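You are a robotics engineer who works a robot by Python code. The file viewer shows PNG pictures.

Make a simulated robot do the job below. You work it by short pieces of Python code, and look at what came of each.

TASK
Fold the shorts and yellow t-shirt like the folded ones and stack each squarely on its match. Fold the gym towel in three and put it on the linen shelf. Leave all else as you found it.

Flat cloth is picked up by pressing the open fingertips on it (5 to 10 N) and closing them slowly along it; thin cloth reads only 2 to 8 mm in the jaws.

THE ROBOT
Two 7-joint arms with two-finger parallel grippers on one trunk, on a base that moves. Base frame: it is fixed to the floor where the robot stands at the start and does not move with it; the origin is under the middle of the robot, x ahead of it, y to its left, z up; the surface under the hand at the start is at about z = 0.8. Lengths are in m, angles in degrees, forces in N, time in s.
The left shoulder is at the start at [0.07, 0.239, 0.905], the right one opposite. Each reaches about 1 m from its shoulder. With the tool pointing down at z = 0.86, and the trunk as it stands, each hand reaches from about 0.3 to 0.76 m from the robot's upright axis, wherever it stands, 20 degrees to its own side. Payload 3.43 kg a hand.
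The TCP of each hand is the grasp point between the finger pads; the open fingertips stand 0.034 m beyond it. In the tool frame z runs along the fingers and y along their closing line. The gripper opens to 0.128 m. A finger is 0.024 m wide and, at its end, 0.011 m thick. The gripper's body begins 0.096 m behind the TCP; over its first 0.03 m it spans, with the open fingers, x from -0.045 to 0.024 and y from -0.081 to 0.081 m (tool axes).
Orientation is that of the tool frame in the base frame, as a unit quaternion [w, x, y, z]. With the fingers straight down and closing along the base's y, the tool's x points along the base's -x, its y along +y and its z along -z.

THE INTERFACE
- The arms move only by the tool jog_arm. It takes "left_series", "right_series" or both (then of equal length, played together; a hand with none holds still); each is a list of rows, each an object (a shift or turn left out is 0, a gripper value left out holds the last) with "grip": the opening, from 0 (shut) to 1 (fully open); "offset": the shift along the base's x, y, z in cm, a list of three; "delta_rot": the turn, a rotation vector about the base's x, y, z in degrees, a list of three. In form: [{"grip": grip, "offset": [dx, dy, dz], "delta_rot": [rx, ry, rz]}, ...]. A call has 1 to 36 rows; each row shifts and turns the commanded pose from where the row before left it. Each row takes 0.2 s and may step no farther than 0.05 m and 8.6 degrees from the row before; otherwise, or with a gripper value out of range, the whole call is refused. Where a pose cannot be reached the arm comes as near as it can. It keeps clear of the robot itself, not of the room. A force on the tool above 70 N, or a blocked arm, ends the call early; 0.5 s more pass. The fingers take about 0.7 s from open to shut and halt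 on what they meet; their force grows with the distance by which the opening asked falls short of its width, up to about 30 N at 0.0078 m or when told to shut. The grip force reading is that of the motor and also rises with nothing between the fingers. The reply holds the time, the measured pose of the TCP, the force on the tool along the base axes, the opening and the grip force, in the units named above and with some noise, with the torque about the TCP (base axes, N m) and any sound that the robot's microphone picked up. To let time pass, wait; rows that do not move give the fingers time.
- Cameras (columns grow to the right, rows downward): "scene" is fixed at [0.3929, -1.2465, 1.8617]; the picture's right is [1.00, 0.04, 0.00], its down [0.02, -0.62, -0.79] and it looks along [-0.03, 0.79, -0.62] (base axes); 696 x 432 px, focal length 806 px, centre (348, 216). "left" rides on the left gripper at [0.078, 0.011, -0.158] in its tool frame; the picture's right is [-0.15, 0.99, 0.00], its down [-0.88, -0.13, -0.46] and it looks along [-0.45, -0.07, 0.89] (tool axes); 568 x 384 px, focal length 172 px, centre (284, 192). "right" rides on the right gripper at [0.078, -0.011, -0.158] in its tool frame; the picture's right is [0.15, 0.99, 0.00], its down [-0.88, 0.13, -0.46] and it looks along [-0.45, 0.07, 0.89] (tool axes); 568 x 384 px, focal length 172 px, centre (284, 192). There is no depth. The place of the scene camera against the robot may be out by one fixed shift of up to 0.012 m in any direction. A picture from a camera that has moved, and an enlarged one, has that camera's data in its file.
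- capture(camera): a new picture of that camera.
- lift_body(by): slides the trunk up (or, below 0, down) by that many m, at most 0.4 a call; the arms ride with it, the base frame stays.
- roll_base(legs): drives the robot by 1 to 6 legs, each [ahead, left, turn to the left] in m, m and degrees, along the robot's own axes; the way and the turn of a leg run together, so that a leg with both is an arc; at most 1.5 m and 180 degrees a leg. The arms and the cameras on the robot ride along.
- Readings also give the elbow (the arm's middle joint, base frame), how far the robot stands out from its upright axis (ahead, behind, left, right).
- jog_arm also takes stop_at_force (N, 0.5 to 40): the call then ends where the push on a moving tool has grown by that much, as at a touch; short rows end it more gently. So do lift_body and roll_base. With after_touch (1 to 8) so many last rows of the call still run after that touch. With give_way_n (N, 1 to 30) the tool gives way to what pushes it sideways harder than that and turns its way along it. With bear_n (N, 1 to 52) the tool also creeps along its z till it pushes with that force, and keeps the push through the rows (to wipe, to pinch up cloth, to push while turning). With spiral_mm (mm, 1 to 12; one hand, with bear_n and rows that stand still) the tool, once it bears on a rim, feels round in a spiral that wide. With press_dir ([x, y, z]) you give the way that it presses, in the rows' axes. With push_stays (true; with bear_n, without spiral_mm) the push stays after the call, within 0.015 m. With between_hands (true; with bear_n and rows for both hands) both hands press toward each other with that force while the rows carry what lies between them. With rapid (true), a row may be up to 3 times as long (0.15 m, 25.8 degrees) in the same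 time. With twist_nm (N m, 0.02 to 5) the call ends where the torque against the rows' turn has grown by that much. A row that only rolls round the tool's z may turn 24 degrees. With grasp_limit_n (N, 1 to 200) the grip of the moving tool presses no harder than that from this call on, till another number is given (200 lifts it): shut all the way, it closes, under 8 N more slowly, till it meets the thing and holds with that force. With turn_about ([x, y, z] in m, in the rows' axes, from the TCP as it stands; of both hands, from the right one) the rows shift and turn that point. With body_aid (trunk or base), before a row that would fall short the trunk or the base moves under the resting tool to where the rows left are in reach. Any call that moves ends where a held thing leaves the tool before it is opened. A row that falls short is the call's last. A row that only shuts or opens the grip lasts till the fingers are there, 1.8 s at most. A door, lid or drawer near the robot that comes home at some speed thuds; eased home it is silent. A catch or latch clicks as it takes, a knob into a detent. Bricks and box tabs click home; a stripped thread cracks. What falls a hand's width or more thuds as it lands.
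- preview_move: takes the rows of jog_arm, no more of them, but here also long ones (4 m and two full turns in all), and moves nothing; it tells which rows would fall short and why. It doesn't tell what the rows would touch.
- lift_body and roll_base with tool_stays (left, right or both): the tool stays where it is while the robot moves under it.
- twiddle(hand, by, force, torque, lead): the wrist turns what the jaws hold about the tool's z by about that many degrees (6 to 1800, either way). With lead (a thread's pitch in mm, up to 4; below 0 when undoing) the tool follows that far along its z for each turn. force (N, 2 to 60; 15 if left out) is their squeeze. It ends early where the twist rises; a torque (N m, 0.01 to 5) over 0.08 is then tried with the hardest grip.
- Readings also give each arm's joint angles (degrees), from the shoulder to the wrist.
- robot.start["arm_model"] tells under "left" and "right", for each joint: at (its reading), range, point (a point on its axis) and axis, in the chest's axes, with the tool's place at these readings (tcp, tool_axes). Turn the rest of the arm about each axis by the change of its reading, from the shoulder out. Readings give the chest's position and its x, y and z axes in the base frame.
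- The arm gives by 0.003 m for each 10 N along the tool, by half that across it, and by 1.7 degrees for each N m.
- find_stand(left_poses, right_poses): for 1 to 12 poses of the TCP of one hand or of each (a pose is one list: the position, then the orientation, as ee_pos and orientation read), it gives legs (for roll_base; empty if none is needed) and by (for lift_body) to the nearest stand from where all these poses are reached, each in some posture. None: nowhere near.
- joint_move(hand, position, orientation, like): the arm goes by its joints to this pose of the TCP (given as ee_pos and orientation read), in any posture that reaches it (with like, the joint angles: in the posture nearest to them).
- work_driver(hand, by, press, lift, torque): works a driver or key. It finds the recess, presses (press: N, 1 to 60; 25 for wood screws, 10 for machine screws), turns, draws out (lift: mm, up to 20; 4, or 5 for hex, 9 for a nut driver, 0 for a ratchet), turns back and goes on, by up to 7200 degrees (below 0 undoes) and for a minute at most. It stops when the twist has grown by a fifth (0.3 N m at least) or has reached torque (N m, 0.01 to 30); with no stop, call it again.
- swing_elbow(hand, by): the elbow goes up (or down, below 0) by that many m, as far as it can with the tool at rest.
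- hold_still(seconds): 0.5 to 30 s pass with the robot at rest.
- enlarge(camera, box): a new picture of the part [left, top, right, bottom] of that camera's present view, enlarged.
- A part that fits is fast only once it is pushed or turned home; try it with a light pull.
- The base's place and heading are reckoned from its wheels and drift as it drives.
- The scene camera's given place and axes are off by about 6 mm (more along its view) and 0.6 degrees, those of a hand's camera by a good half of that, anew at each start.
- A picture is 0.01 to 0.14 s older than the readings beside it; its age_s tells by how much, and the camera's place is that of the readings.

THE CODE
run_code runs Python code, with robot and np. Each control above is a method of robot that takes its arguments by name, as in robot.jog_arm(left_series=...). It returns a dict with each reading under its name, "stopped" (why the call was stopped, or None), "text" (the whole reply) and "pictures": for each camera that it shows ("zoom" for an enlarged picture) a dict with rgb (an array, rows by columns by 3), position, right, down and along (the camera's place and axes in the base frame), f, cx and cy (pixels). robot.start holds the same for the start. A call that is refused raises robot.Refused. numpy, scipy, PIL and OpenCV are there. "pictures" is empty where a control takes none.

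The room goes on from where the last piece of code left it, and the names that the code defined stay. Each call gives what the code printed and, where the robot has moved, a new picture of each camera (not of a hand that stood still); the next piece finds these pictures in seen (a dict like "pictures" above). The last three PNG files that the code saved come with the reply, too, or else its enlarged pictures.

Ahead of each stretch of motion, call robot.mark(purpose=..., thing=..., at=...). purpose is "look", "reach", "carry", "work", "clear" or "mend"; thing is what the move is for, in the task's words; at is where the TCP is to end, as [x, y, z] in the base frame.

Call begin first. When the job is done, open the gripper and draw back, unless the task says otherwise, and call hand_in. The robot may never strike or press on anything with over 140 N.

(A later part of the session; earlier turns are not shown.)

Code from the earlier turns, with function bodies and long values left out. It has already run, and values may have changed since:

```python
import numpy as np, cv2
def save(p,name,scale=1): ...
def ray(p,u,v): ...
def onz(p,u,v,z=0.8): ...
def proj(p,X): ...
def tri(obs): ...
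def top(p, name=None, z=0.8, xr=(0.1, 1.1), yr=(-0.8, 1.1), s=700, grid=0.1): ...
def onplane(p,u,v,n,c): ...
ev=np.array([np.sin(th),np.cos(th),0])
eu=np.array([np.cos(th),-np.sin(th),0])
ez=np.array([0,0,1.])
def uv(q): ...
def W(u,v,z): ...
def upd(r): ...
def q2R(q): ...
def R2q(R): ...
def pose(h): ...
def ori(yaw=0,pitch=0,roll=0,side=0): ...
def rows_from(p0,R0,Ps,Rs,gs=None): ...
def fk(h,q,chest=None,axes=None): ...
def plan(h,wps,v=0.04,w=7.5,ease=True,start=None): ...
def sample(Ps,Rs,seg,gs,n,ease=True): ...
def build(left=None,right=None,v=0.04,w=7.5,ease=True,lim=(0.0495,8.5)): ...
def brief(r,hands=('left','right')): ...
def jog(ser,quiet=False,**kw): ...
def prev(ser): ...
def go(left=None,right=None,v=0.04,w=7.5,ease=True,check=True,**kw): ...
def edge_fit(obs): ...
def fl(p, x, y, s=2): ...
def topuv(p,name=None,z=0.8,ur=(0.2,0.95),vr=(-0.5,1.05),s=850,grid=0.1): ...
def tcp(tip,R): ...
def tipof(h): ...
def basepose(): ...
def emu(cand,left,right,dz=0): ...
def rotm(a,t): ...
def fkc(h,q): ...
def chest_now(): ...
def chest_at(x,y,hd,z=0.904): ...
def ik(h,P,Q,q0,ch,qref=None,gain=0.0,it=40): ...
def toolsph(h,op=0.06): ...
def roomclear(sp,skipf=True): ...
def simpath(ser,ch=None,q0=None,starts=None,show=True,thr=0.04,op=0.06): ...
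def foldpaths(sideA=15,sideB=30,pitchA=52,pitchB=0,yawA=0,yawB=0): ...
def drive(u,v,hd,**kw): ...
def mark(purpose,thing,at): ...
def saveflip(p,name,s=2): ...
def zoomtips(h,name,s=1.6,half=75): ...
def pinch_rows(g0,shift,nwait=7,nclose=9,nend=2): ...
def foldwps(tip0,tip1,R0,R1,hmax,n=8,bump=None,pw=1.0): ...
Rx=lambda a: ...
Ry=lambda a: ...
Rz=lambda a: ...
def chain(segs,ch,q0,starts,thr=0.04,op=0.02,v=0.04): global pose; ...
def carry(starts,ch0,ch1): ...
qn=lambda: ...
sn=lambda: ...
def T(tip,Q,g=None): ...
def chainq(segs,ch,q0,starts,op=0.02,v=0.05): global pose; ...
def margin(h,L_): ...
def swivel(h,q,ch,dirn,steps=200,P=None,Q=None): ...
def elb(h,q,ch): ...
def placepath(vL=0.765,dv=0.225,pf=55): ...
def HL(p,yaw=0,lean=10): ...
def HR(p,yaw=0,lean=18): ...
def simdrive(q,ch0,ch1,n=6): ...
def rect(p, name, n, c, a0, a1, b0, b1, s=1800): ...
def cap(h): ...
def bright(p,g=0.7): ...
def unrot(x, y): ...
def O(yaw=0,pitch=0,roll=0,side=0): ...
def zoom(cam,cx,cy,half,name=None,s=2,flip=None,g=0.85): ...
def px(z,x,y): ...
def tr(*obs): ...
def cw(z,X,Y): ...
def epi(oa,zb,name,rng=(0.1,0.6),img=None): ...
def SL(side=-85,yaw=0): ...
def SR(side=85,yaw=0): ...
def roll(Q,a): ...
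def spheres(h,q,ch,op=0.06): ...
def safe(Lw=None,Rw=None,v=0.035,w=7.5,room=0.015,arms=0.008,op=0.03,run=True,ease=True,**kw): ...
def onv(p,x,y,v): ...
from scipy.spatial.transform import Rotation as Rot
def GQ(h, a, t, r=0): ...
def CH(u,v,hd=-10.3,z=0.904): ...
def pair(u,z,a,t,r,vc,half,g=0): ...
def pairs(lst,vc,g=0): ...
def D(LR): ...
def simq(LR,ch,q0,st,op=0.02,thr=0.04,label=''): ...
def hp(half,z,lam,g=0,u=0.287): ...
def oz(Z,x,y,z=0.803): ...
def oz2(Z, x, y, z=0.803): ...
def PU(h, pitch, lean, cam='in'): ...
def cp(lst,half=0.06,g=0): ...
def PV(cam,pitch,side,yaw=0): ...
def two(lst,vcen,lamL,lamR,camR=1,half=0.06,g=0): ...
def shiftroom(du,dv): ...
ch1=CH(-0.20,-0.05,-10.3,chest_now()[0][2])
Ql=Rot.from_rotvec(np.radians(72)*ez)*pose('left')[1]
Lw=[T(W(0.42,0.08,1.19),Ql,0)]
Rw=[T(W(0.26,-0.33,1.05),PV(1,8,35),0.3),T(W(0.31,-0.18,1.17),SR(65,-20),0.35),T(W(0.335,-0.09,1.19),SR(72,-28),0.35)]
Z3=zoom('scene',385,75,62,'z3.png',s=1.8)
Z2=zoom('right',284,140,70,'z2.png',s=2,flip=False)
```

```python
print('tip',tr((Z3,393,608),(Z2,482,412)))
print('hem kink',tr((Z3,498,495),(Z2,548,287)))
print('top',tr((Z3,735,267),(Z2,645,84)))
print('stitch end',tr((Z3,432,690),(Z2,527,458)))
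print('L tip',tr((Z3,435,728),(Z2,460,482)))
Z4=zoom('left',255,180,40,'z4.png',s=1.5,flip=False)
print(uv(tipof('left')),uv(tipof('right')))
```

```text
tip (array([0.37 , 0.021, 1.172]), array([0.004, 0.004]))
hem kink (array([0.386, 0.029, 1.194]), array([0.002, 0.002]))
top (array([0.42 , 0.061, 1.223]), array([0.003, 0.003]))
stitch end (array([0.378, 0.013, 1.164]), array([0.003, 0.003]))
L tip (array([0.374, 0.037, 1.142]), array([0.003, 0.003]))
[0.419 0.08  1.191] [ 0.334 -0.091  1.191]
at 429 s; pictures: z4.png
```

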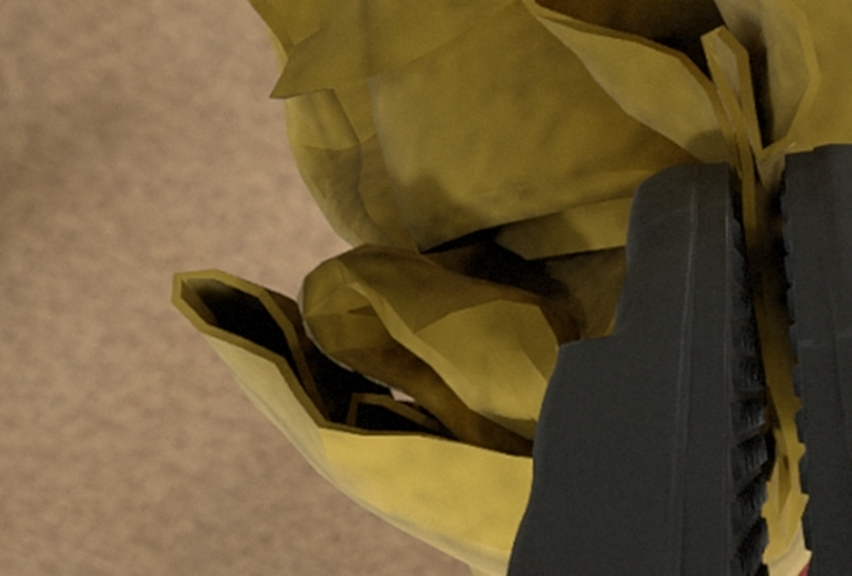

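```python
def QZ(z,up=None):
    z=np.array(z,float);z=z[0]*eu+z[1]*ev+z[2]*ez;z/=np.linalg.norm(z)
    up=ez if up is None else up[0]*eu+up[1]*ev+up[2]*ez
    x=up-z*(up@z);x/=np.linalg.norm(x)
    return Rot.from_matrix(np.c_[x,np.cross(z,x),z])
zd=np.array([0.76,0.62,-0.17]);Qg=QZ(zd)
c=np.array([0.371,0.020,1.172])
p=c-0.02*zd
Rw=[T(W(*(c-0.05*zd)),Qg,0.27),T(W(*p),Qg,0.27)]
simq((None,Rw),chest_now(),qn(),sn())
r=safe(None,Rw,v=0.025,room=0.015,arms=0.005,op=0.035)
Z2=zoom('right',284,160,45,'z2.png',s=1.8,flip=False)
Z4=zoom('left',245,185,45,'z4.png',s=1.8,flip=False)
```

```text
| r n5 e0.020 mg(0, 4) j23 q[150, 16, -136, 142, 3, -54, -33] el[0.16, -0.36, 1.47] arms0.05 {}
clear: {} arms 0.046 5 ikerr {'right': np.float64(0.019)}
  end q right [ 150.   16. -136.  142.    3.  -54.  -33.]
rows 6 margins {'right': (0, 4)}
NOT MOVED right hand would fall short: row 4 (row 4: joint 3, 4 at its end (1 is at the shoulder); short by 0.016 m and 6.0 degrees; another posture of the arm reaches the last pose; with body_aid the robot looks for a place from which the rows are in reach) 0.04602447435229394 0.209 0.01942411362795653
at 429 s; pictures: scene, z2.png, z4.png
```

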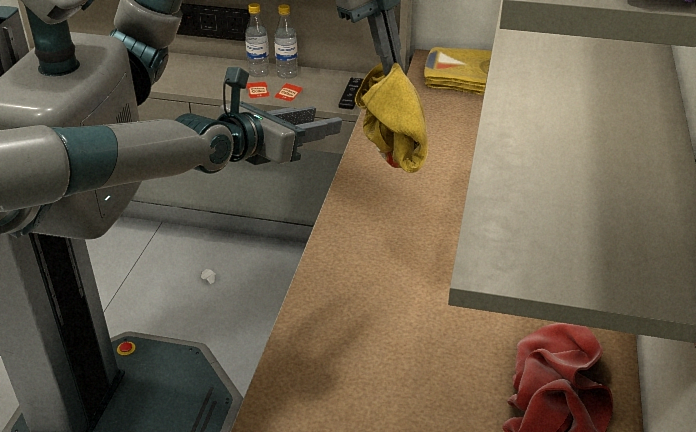

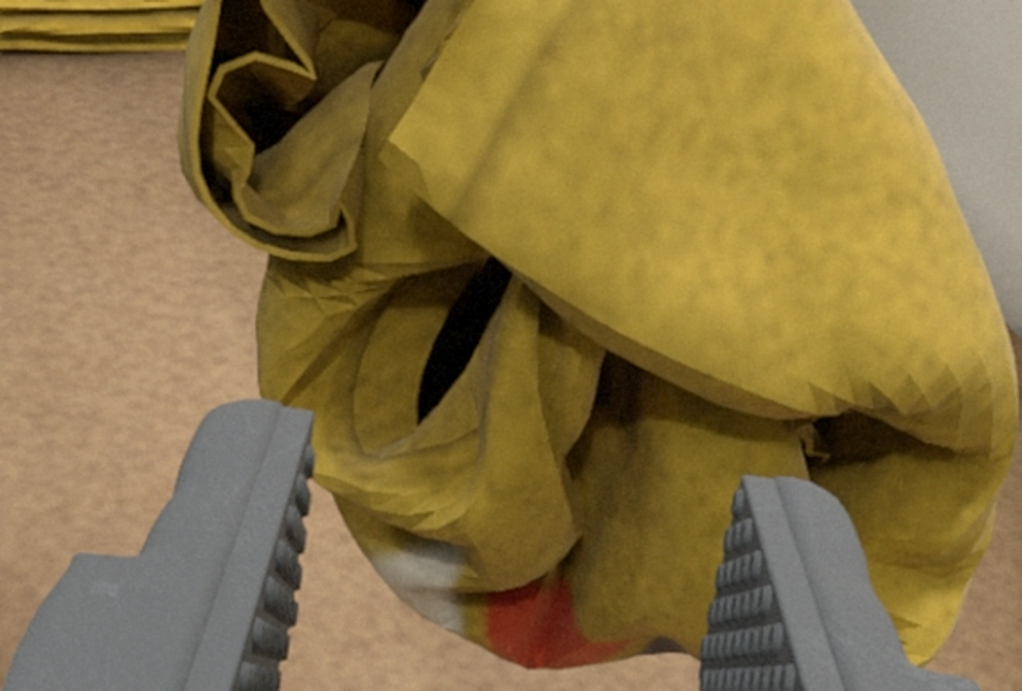

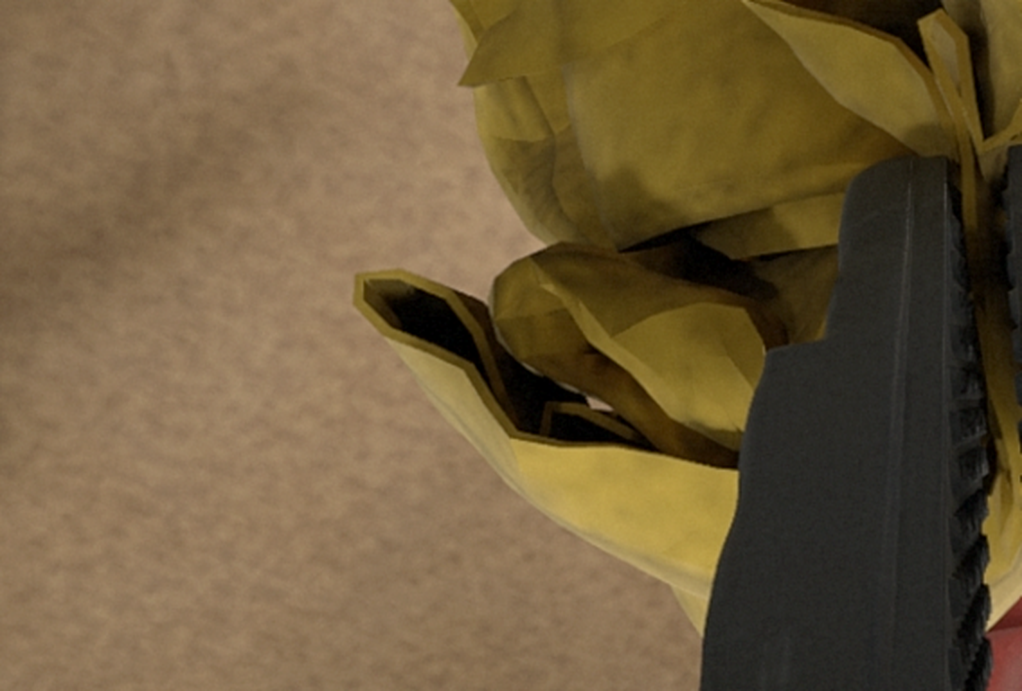

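```python
pl0=uv(tipof('left'));Ql=pose('left')[1]
for sh in [(0.05,0.05,-0.06),(0.06,0.0,-0.1),(0.05,0.10,-0.1)]:
  for zd in [np.array([0.72,0.66,-0.2]),np.array([0.6,0.74,-0.3])]:
    sh=np.array(sh);Qg=QZ(zd);cc=c+sh
    simq(([T(W(*(pl0+sh)),Ql,0)],[T(W(*(cc-0.07*zd)),Qg,0.27),T(W(*(cc+0.025*zd)),Qg,0.27)]),chest_now(),qn(),sn(),label=str(sh)+str(zd))
```

```text
[ 0.05  0.05 -0.06][ 0.72  0.66 -0.2 ] | l n7 e0.001 mg(0, 3) j2 q[148, 16, -146, 88, -40, 63, 172] el[0.06, 0.31, 1.46] | r n7 e0.000 mg(3, 4) j18 q[134, 8, -134, 124, -3, -50, -35] el[0.25, -0.29, 1.4] arms0.03 {}
[ 0.05  0.05 -0.06][ 0.6   0.74 -0.3 ] | l n6 e0.001 mg(0, 3) j2 q[148, 16, -146, 88, -40, 63, 172] el[0.06, 0.31, 1.46] | r n6 e0.000 mg(5, 3) j20 q[136, 12, -135, 120, -11, -33, -32] el[0.24, -0.31, 1.41] arms0.03 {}
[ 0.06  0.   -0.1 ][ 0.72  0.66 -0.2 ] | l n7 e0.022 mg(0, 3) j2 q[145, 10, -147, 87, -36, 58, 172] el[0.09, 0.27, 1.45] | r n7 e0.000 mg(2, 4) j19 q[126, 18, -133, 127, -8, -51, -44] el[0.29, -0.35, 1.34] arms0.03 {}
[ 0.06  0.   -0.1 ][ 0.6   0.74 -0.3 ] | l n6 e0.022 mg(0, 3) j2 q[145, 10, -147, 87, -36, 58, 172] el[0.09, 0.27, 1.45] | r n6 e0.000 mg(5, 3) j21 q[128, 21, -134, 123, -13, -33, -41] el[0.28, -0.37, 1.35] arms0.03 {}
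[ 0.05  0.1  -0.1 ][ 0.72  0.66 -0.2 ] | l n8 e0.008 mg(0, 3) j2 q[146, 23, -147, 92, -46, 60, 172] el[0.06, 0.36, 1.44] | r n8 e0.000 mg(3, 4) j18 q[129, 0, -133, 120, -1, -55, -35] el[0.26, -0.22, 1.37] arms0.03 {}
[ 0.05  0.1  -0.1 ][ 0.6   0.74 -0.3 ] | l n8 e0.008 mg(0, 3) j2 q[146, 23, -147, 92, -46, 60, 172] el[0.06, 0.36, 1.44] | r n8 e0.000 mg(5, 3) j19 q[131, 4, -134, 117, -8, -39, -32] el[0.26, -0.25, 1.38] arms0.03 {}
at 429 s; pictures: none, as the robot has not moved
```

```python
sh=np.array([0.05,0.05,-0.06]);zd=np.array([0.63,0.73,-0.27]);Qg=QZ(zd)
Ql2=Rot.from_rotvec(np.radians(-4)*ez)*Ql
cc=c+sh+np.array([-0.004,0.003,0])
r=safe([T(W(*(pl0+sh)),Ql2,0)],[T(W(*(cc-0.075*zd)),Qg,0.28),T(W(*(cc-0.025*zd)),Qg,0.28)],v=0.025,room=0.015,arms=0.005,op=0.035)
Z2=zoom('right',284,160,45,'z2.png',s=1.8,flip=False)
Z4=zoom('left',240,190,50,'z4.png',s=1.8,flip=False)
Z3=zoom('scene',395,105,40,'z3.png',s=1.6)
```

```text
clear: {} arms 0.068 8 ikerr {'left': np.float64(0.001), 'right': np.float64(0.0)}
  end q left [ 147.   18. -144.   88.  -42.   64.  169.]
  end q right [ 138.   16. -135.  129.   -7.  -39.  -36.]
rows 9 margins {'left': (0, 3), 'right': (5, 3)}
t 431.9 stopped: None
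  left [0.4765, 0.0459, 1.1636] uv [0.461 0.13  1.164] F [-0.4, 0.2, 0.0] open 0.0048 gf 30.1 elb [0.165, 0.278, 1.457] q [148.7, 17.4, -145.4, 88.7, -40.4, 62.9, 169.0]
  right [0.3788, -0.0383, 1.1272] uv [0.38  0.03  1.127] F [-0.8, -1.6, -3.9] open 0.0362 gf 0.1 elb [0.09, -0.41, 1.416] q [138.9, 16.7, -134.0, 130.2, -5.1, -39.9, -38.2]
   left joints allow a turn about the tool's z of [360.0, 0.0];   right joints allow a turn about the tool's z of [350.0, -160.0];   trunk travel left (down, up) [-0.597, 0.343];   robot x, y, heading [-0.2047, -0.0048, -10.8];   chest position [-0.1984, -0.0097, 1.1168];   stops so far 1;
at 432 s; pictures: scene, right, left, z2.png, z4.png, z3.png
```

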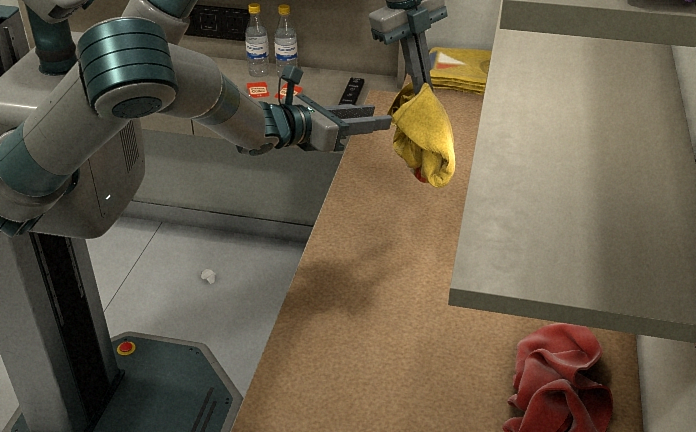

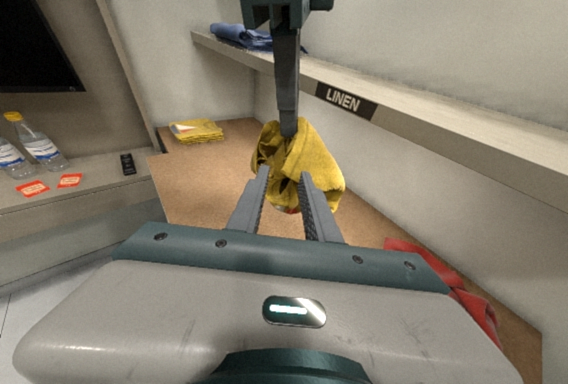

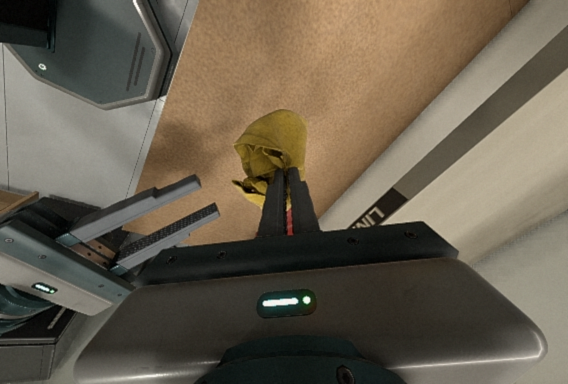

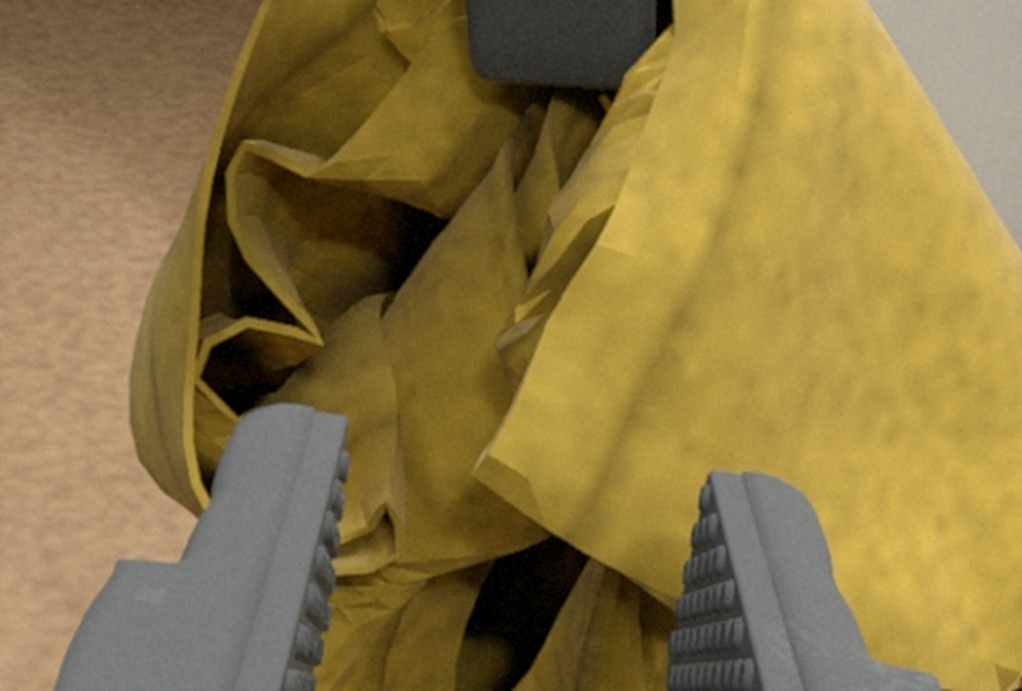

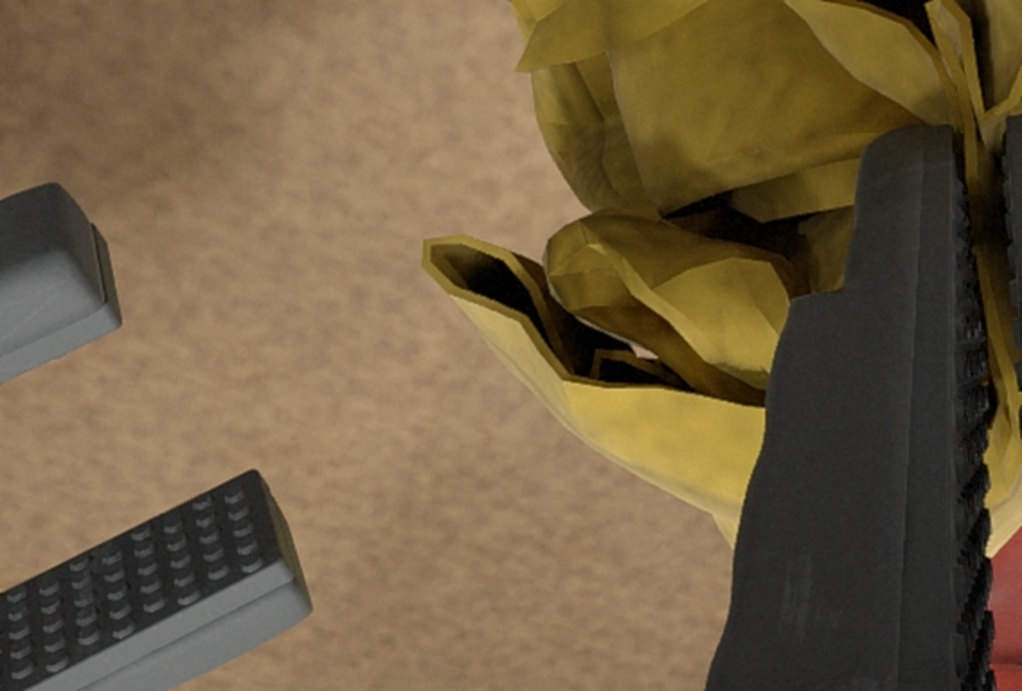

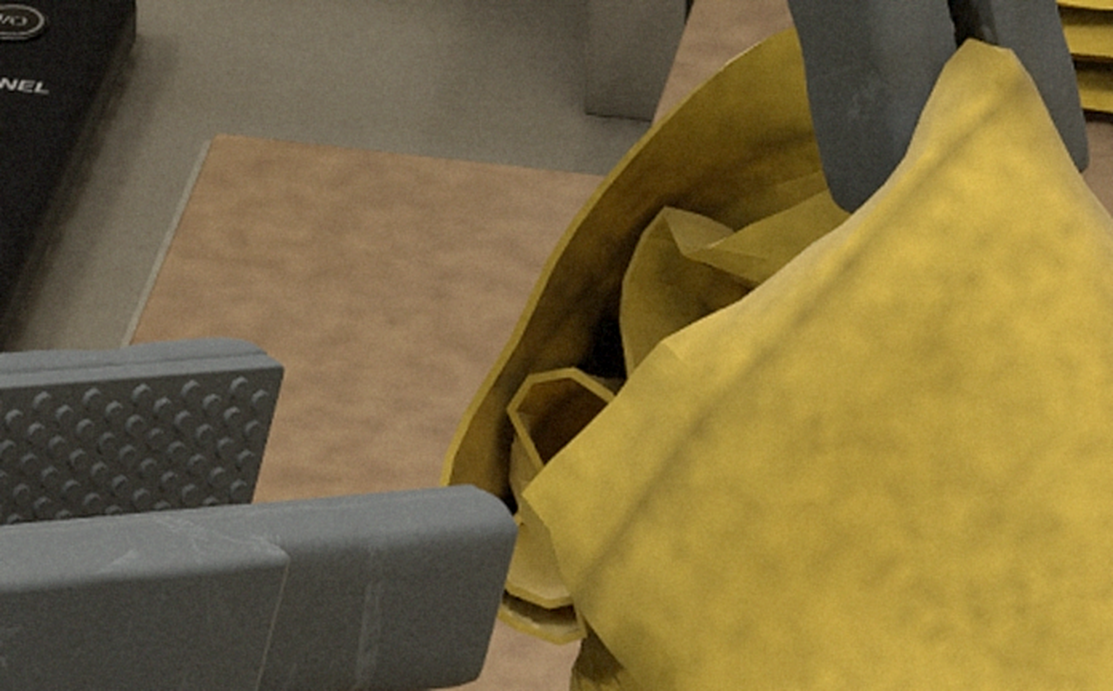

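```python
c2,err=tr((Z2,473,473),(Z4,425,250));print(c2,err,uv(tipof('right')))
k2,err=tr((Z2,590,250),(Z4,567,383));print(k2,err)
yv=uv(pose('right')[1].as_matrix()[:,1]);print(yv,(c2-uv(tipof('right')))@yv,(k2-uv(tipof('right')))@yv)
tgt=c2+0.021*zd+0.003*yv+np.array([0,0,0.002])
mark('mend','yellow t-shirt',W(*tgt))
r=safe(None,[T(W(*tgt),Qg,0.22)],v=0.015,room=0.015,arms=0.005,op=0.03,quiet=True)
Z4=zoom('left',240,190,50,'z4.png',s=1.8,flip=False)
Z2=zoom('right',284,160,45,'z2.png',s=1.8,flip=False)
```

```text
[0.423 0.083 1.101] [0.001 0.001] [0.401 0.055 1.118]
[0.44  0.087 1.126] [0.001 0.001]
[ 0.754 -0.657  0.003] -0.0021149787957476635 0.008158085004095487
clear: {} arms 0.021 4 ikerr {'right': np.float64(0.0)}
  end q right [ 132.   12. -133.  121.   -6.  -38.  -38.]
rows 5 margins {'right': (13, 3)}
at 434 s; pictures: scene, right, z4.png, z2.png
```

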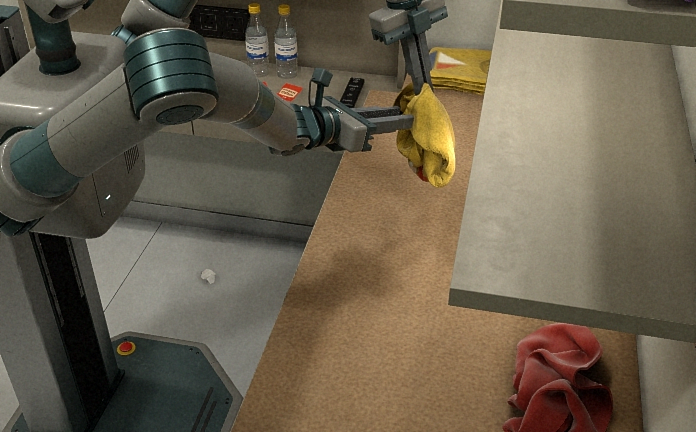

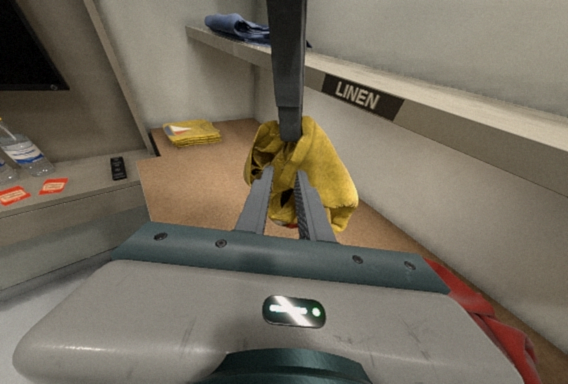

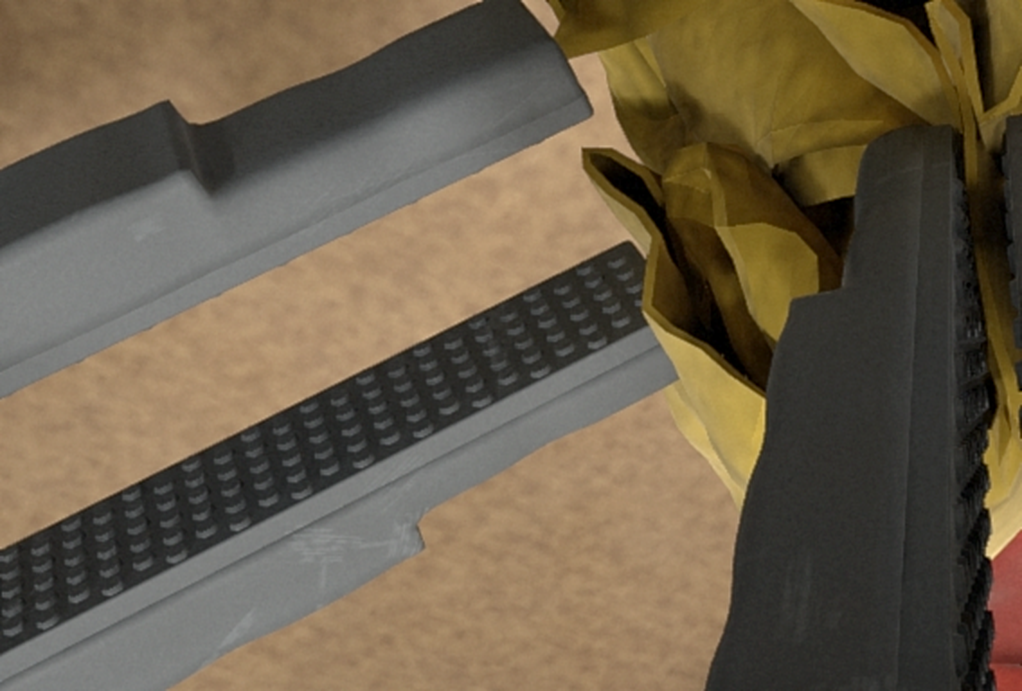

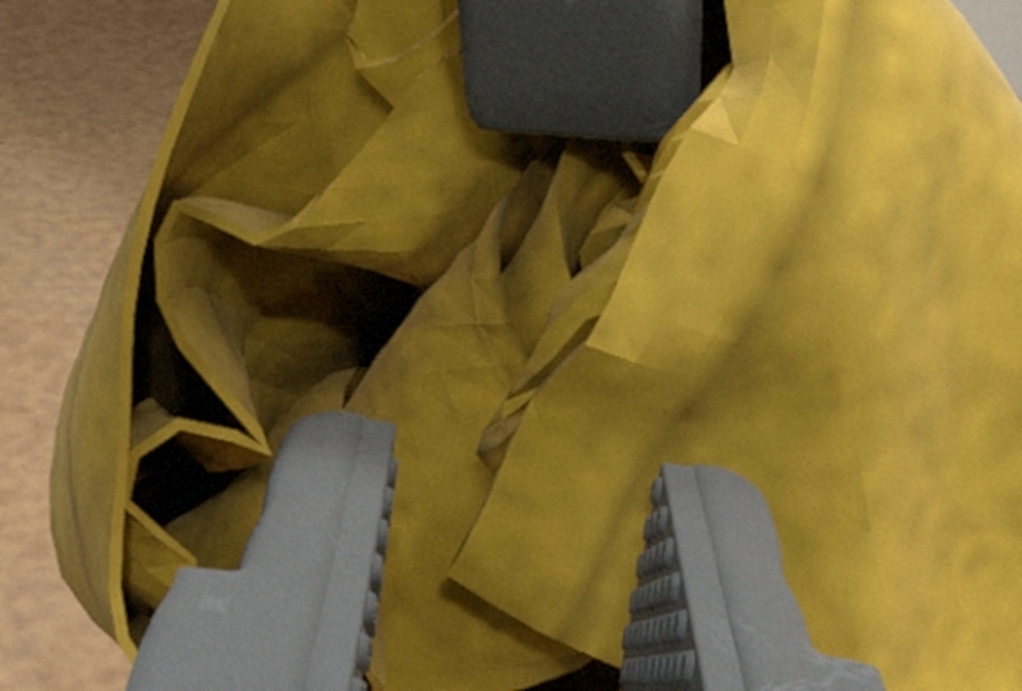

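```python
zd=np.array([0.93,0.28,-0.25]);zd/=np.linalg.norm(zd);Qg=QZ(zd)
Rw=[T(W(*(c2-0.02*np.array([0.75,0.6,-0.25]))),QZ([0.76,0.58,-0.26]),0.22),T(W(*(c2-0.018*zd)),Qg,0.22)]
simq((None,Rw),chest_now(),qn(),sn())
r=safe(None,Rw,v=0.02,room=0.015,arms=0.005,op=0.03,quiet=True)
Z4=zoom('left',240,180,50,'z4.png',s=1.8,flip=False)
Z2=zoom('right',284,165,45,'z2.png',s=1.8,flip=False)
```

```text
| r n6 e0.000 mg(13, 4) j9 q[145, -9, -128, 127, 37, -69, -32] el[0.16, -0.17, 1.45] arms0.03 {}
clear: {} arms 0.027 0 ikerr {'right': np.float64(0.0)}
  end q right [ 145.   -9. -128.  127.   37.  -69.  -32.]
rows 6 margins {'right': (13, 4)}
at 437 s; pictures: scene, right, z4.png, z2.png
```

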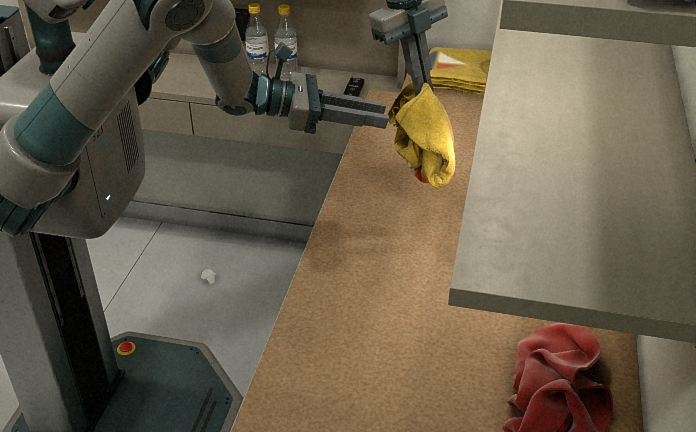

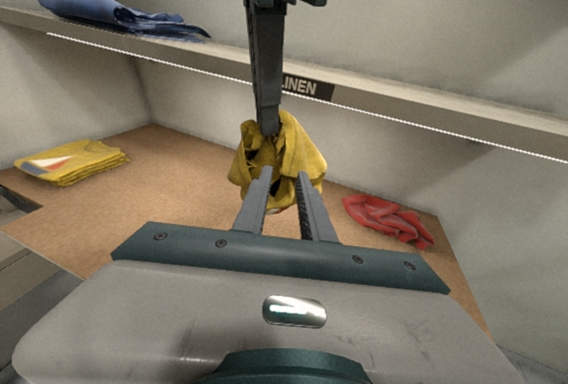

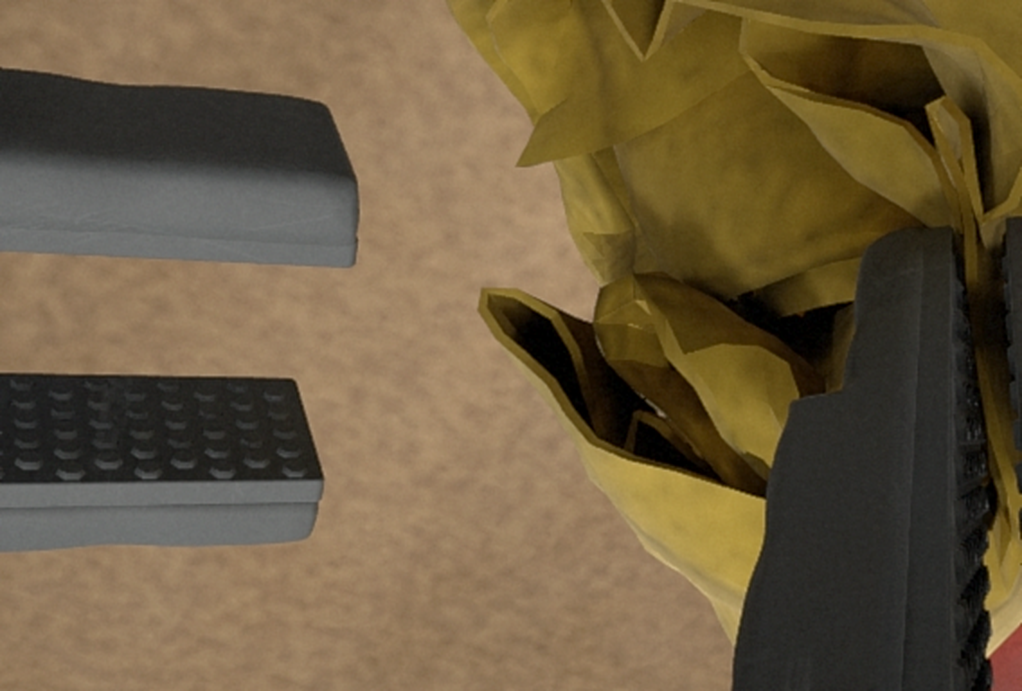

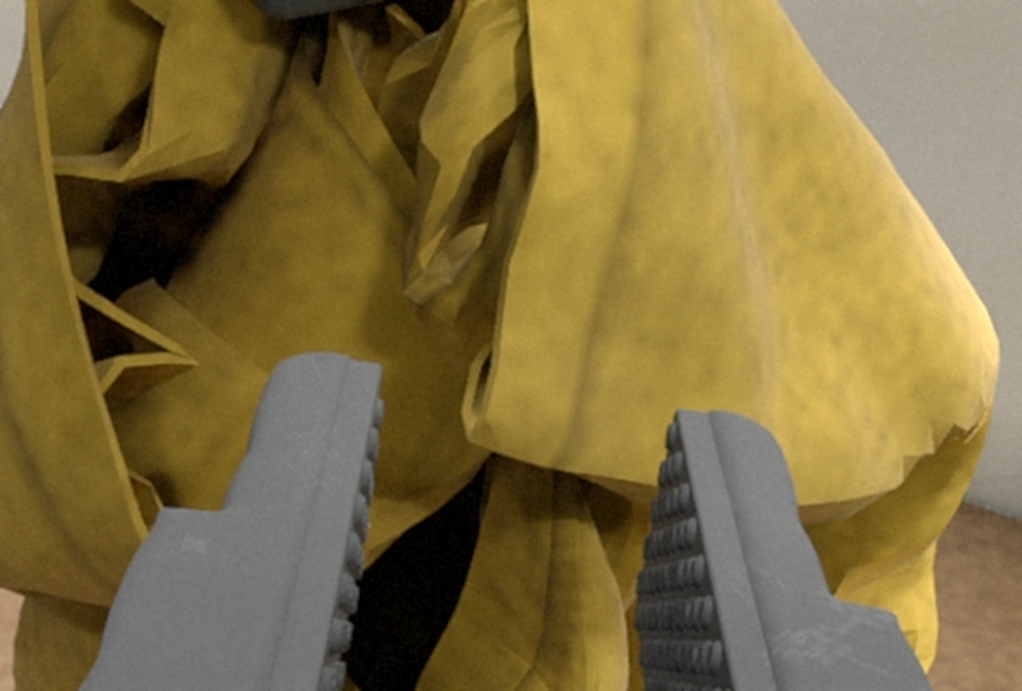

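```python
c2,err=tr((Z2,470,440),(Z4,483,295));print(c2,err,uv(tipof('right')))
yv=uv(pose('right')[1].as_matrix()[:,1]);xv=uv(pose('right')[1].as_matrix()[:,0])
tgt=c2+0.020*zd+0.013*yv+0.004*xv
r=safe(None,[T(W(*(c2-0.012*zd+0.013*yv+0.004*xv)),Qg,0.31),T(W(*tgt),Qg,0.31)],v=0.012,room=0.015,arms=0.003,op=0.04,quiet=True)
yb=pose('right')[1].as_matrix()[:,1]
r=jog({'right_series':pinch_rows(0.31,-0.004*yb,nwait=0,nclose=5,nend=2)})
Z4=zoom('left',245,180,50,'z4.png',s=1.8,flip=False)
Z2=zoom('right',284,165,45,'z2.png',s=1.8,flip=False)
```

```text
[0.429 0.089 1.094] [0. 0.] [0.407 0.078 1.105]
clear: {} arms 0.02 4 ikerr {'right': np.float64(0.0)}
  end q right [ 138.   -7. -130.  121.   34.  -67.  -37.]
rows 6 margins {'right': (16, 2)}
t 441.3 stopped: None
  right [0.4269, 0.0012, 1.102] uv [0.42  0.078 1.102] F [1.9, -2.4, -3.4] open 0.0026 gf 28.9 elb [0.133, -0.245, 1.413] q [136.9, -5.9, -127.3, 120.7, 34.5, -68.9, -40.5]
   right joints allow a turn about the tool's z of [310.0, -40.0];   trunk travel left (down, up) [-0.597, 0.343];   robot x, y, heading [-0.2047, -0.0048, -10.8];   chest position [-0.1982, -0.0088, 1.1171];   stops so far 1;
at 441 s; pictures: scene, right, z4.png, z2.png
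```

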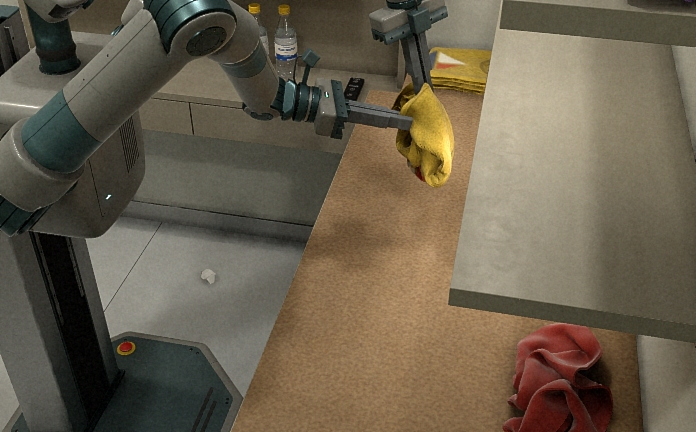

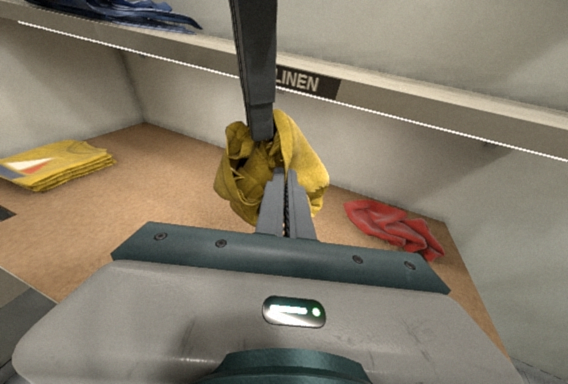

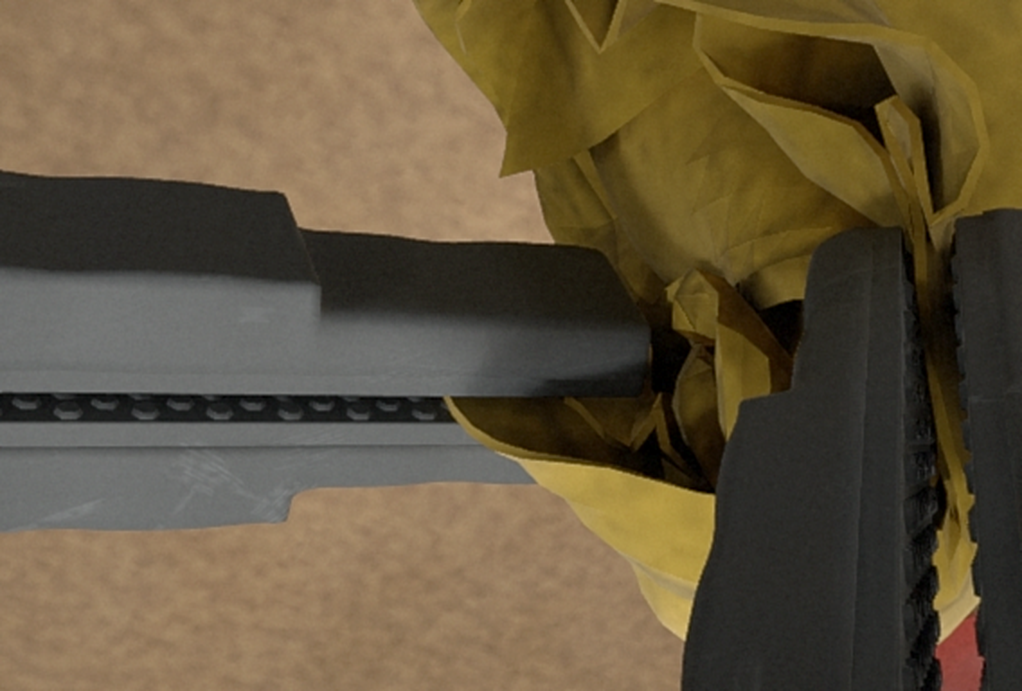

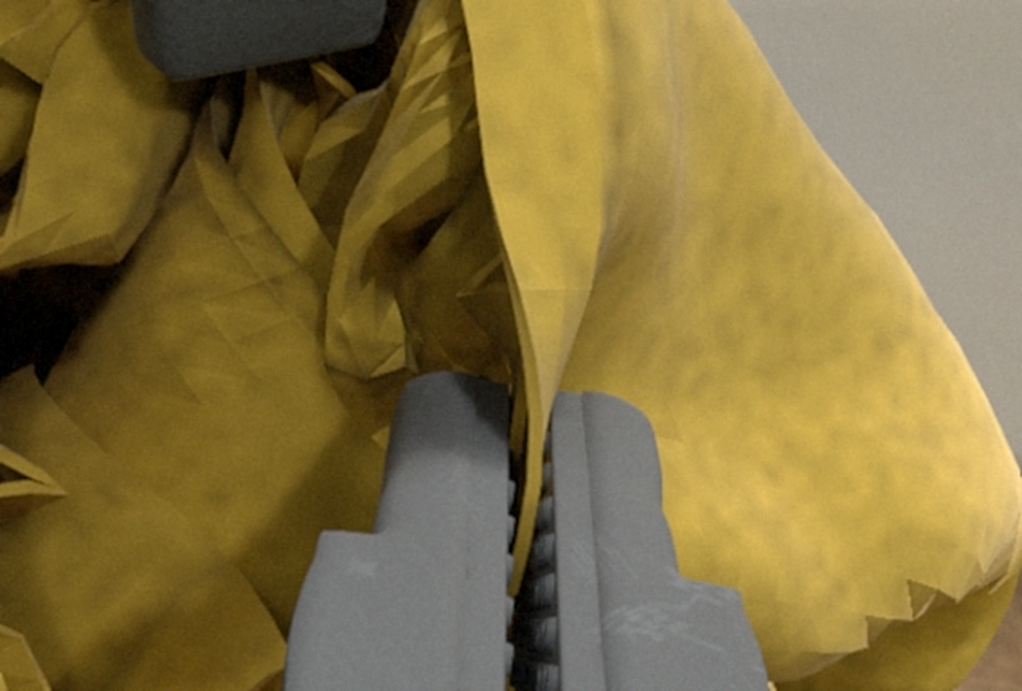

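```python
mark('mend','yellow t-shirt',W(0.40,-0.08,1.33))
jog({'left_series':[{'grip':0.3},{'grip':0.3}]},quiet=True)
Ql=pose('left')[1]
Lw=[T(W(0.465,0.15,1.18),Ql,0.3),T(W(0.45,0.26,1.22),PV(1,5,-20,35),0.35),T(W(0.43,0.32,1.2),PV(1,0,-45,8),0.35),T(W(0.42,0.30,1.17),PV(1,5,-70,0),0.35)]
Rw=[T(W(0.45,0.08,1.095),Qg,0),T(W(0.44,0.02,1.16),QZ([0.8,0.56,-0.22]),0),T(W(0.42,-0.05,1.25),QZ([0.55,0.8,-0.2]),0),T(W(0.40,-0.09,1.32),QZ([0.25,0.95,-0.2]),0)]
simq((Lw,Rw),chest_now(),qn(),sn())
r=safe(Lw,Rw,v=0.035,room=0.015,arms=0.003,op=0.04)
Z3=zoom('scene',385,130,110,'z3.png',s=2)
```

```text
| l n16 e0.000 mg(4, 7) j7 q[120, 63, -115, 72, -9, 84, 94] el[-0.02, 0.57, 1.22] | r n16 e0.000 mg(15, 3) j9 q[134, 48, -112, 103, -5, 30, -56] el[0.2, -0.56, 1.32] arms0.05 {}
clear: {} arms 0.039 0 ikerr {'left': np.float64(0.0), 'right': np.float64(0.0)}
  end q left [ 120.   63. -115.   72.   -9.   84.   94.]
  end q right [ 134.   48. -112.  103.   -5.   30.  -56.]
rows 15 margins {'left': (4, 7), 'right': (15, 4)}
t 446.4 stopped: None
  left [0.4717, 0.2509, 1.1818] uv [0.419 0.331 1.182] F [0.5, 0.8, -1.5] open 0.0448 gf 0.1 elb [0.174, 0.541, 1.204] q [116.3, 63.9, -107.4, 72.1, -12.6, 84.3, 97.1]
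  right [0.3629, -0.19, 1.3273] uv [ 0.391 -0.122  1.327] F [-1.9, -1.9, -5.2] open 0.0026 gf 28.7 elb [-0.013, -0.594, 1.326] q [135.2, 48.4, -112.7, 103.9, -3.9, 29.5, -56.5]
   left joints allow a turn about the tool's z of [290.0, -90.0];   right joints allow a turn about the tool's z of [270.0, -160.0];   trunk travel left (down, up) [-0.597, 0.343];   robot x, y, heading [-0.2047, -0.0048, -10.8];   chest position [-0.1986, -0.009, 1.1165];   stops so far 1;
at 447 s; pictures: scene, right, left, z3.png
```

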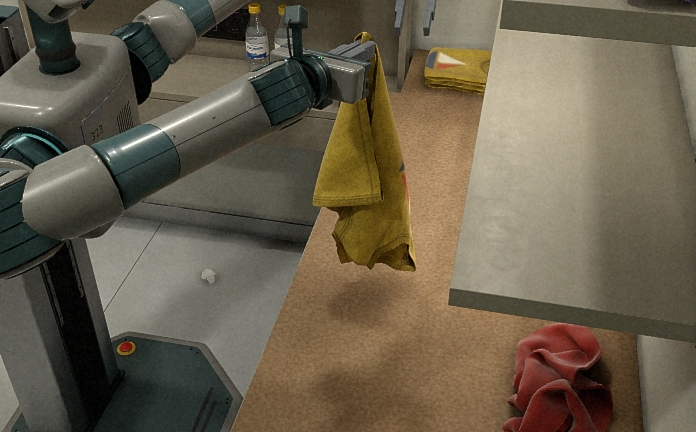

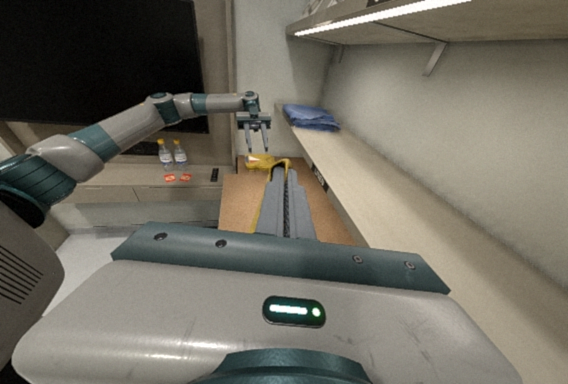

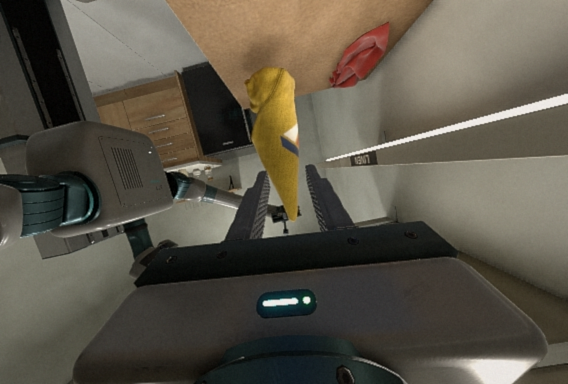

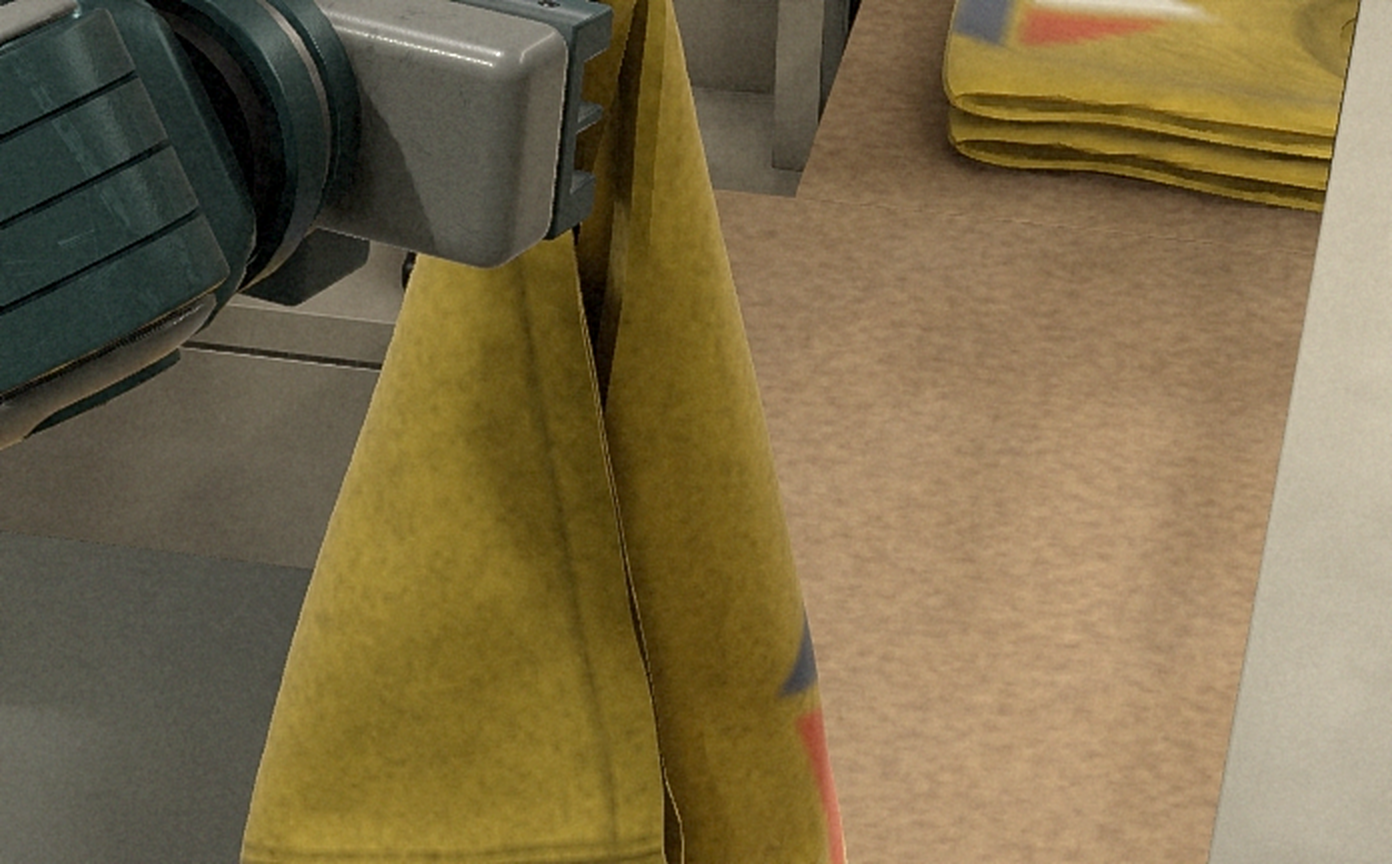

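```python
Z3=zoom('scene',365,215,65,'z3.png',s=2)
Z4=zoom('left',275,140,85,'z4.png',s=2.2)
Z2=zoom('scene',368,55,35,'z2.png',s=1.4)
```

```text
at 451 s; pictures: z3.png, z4.png, z2.png
```

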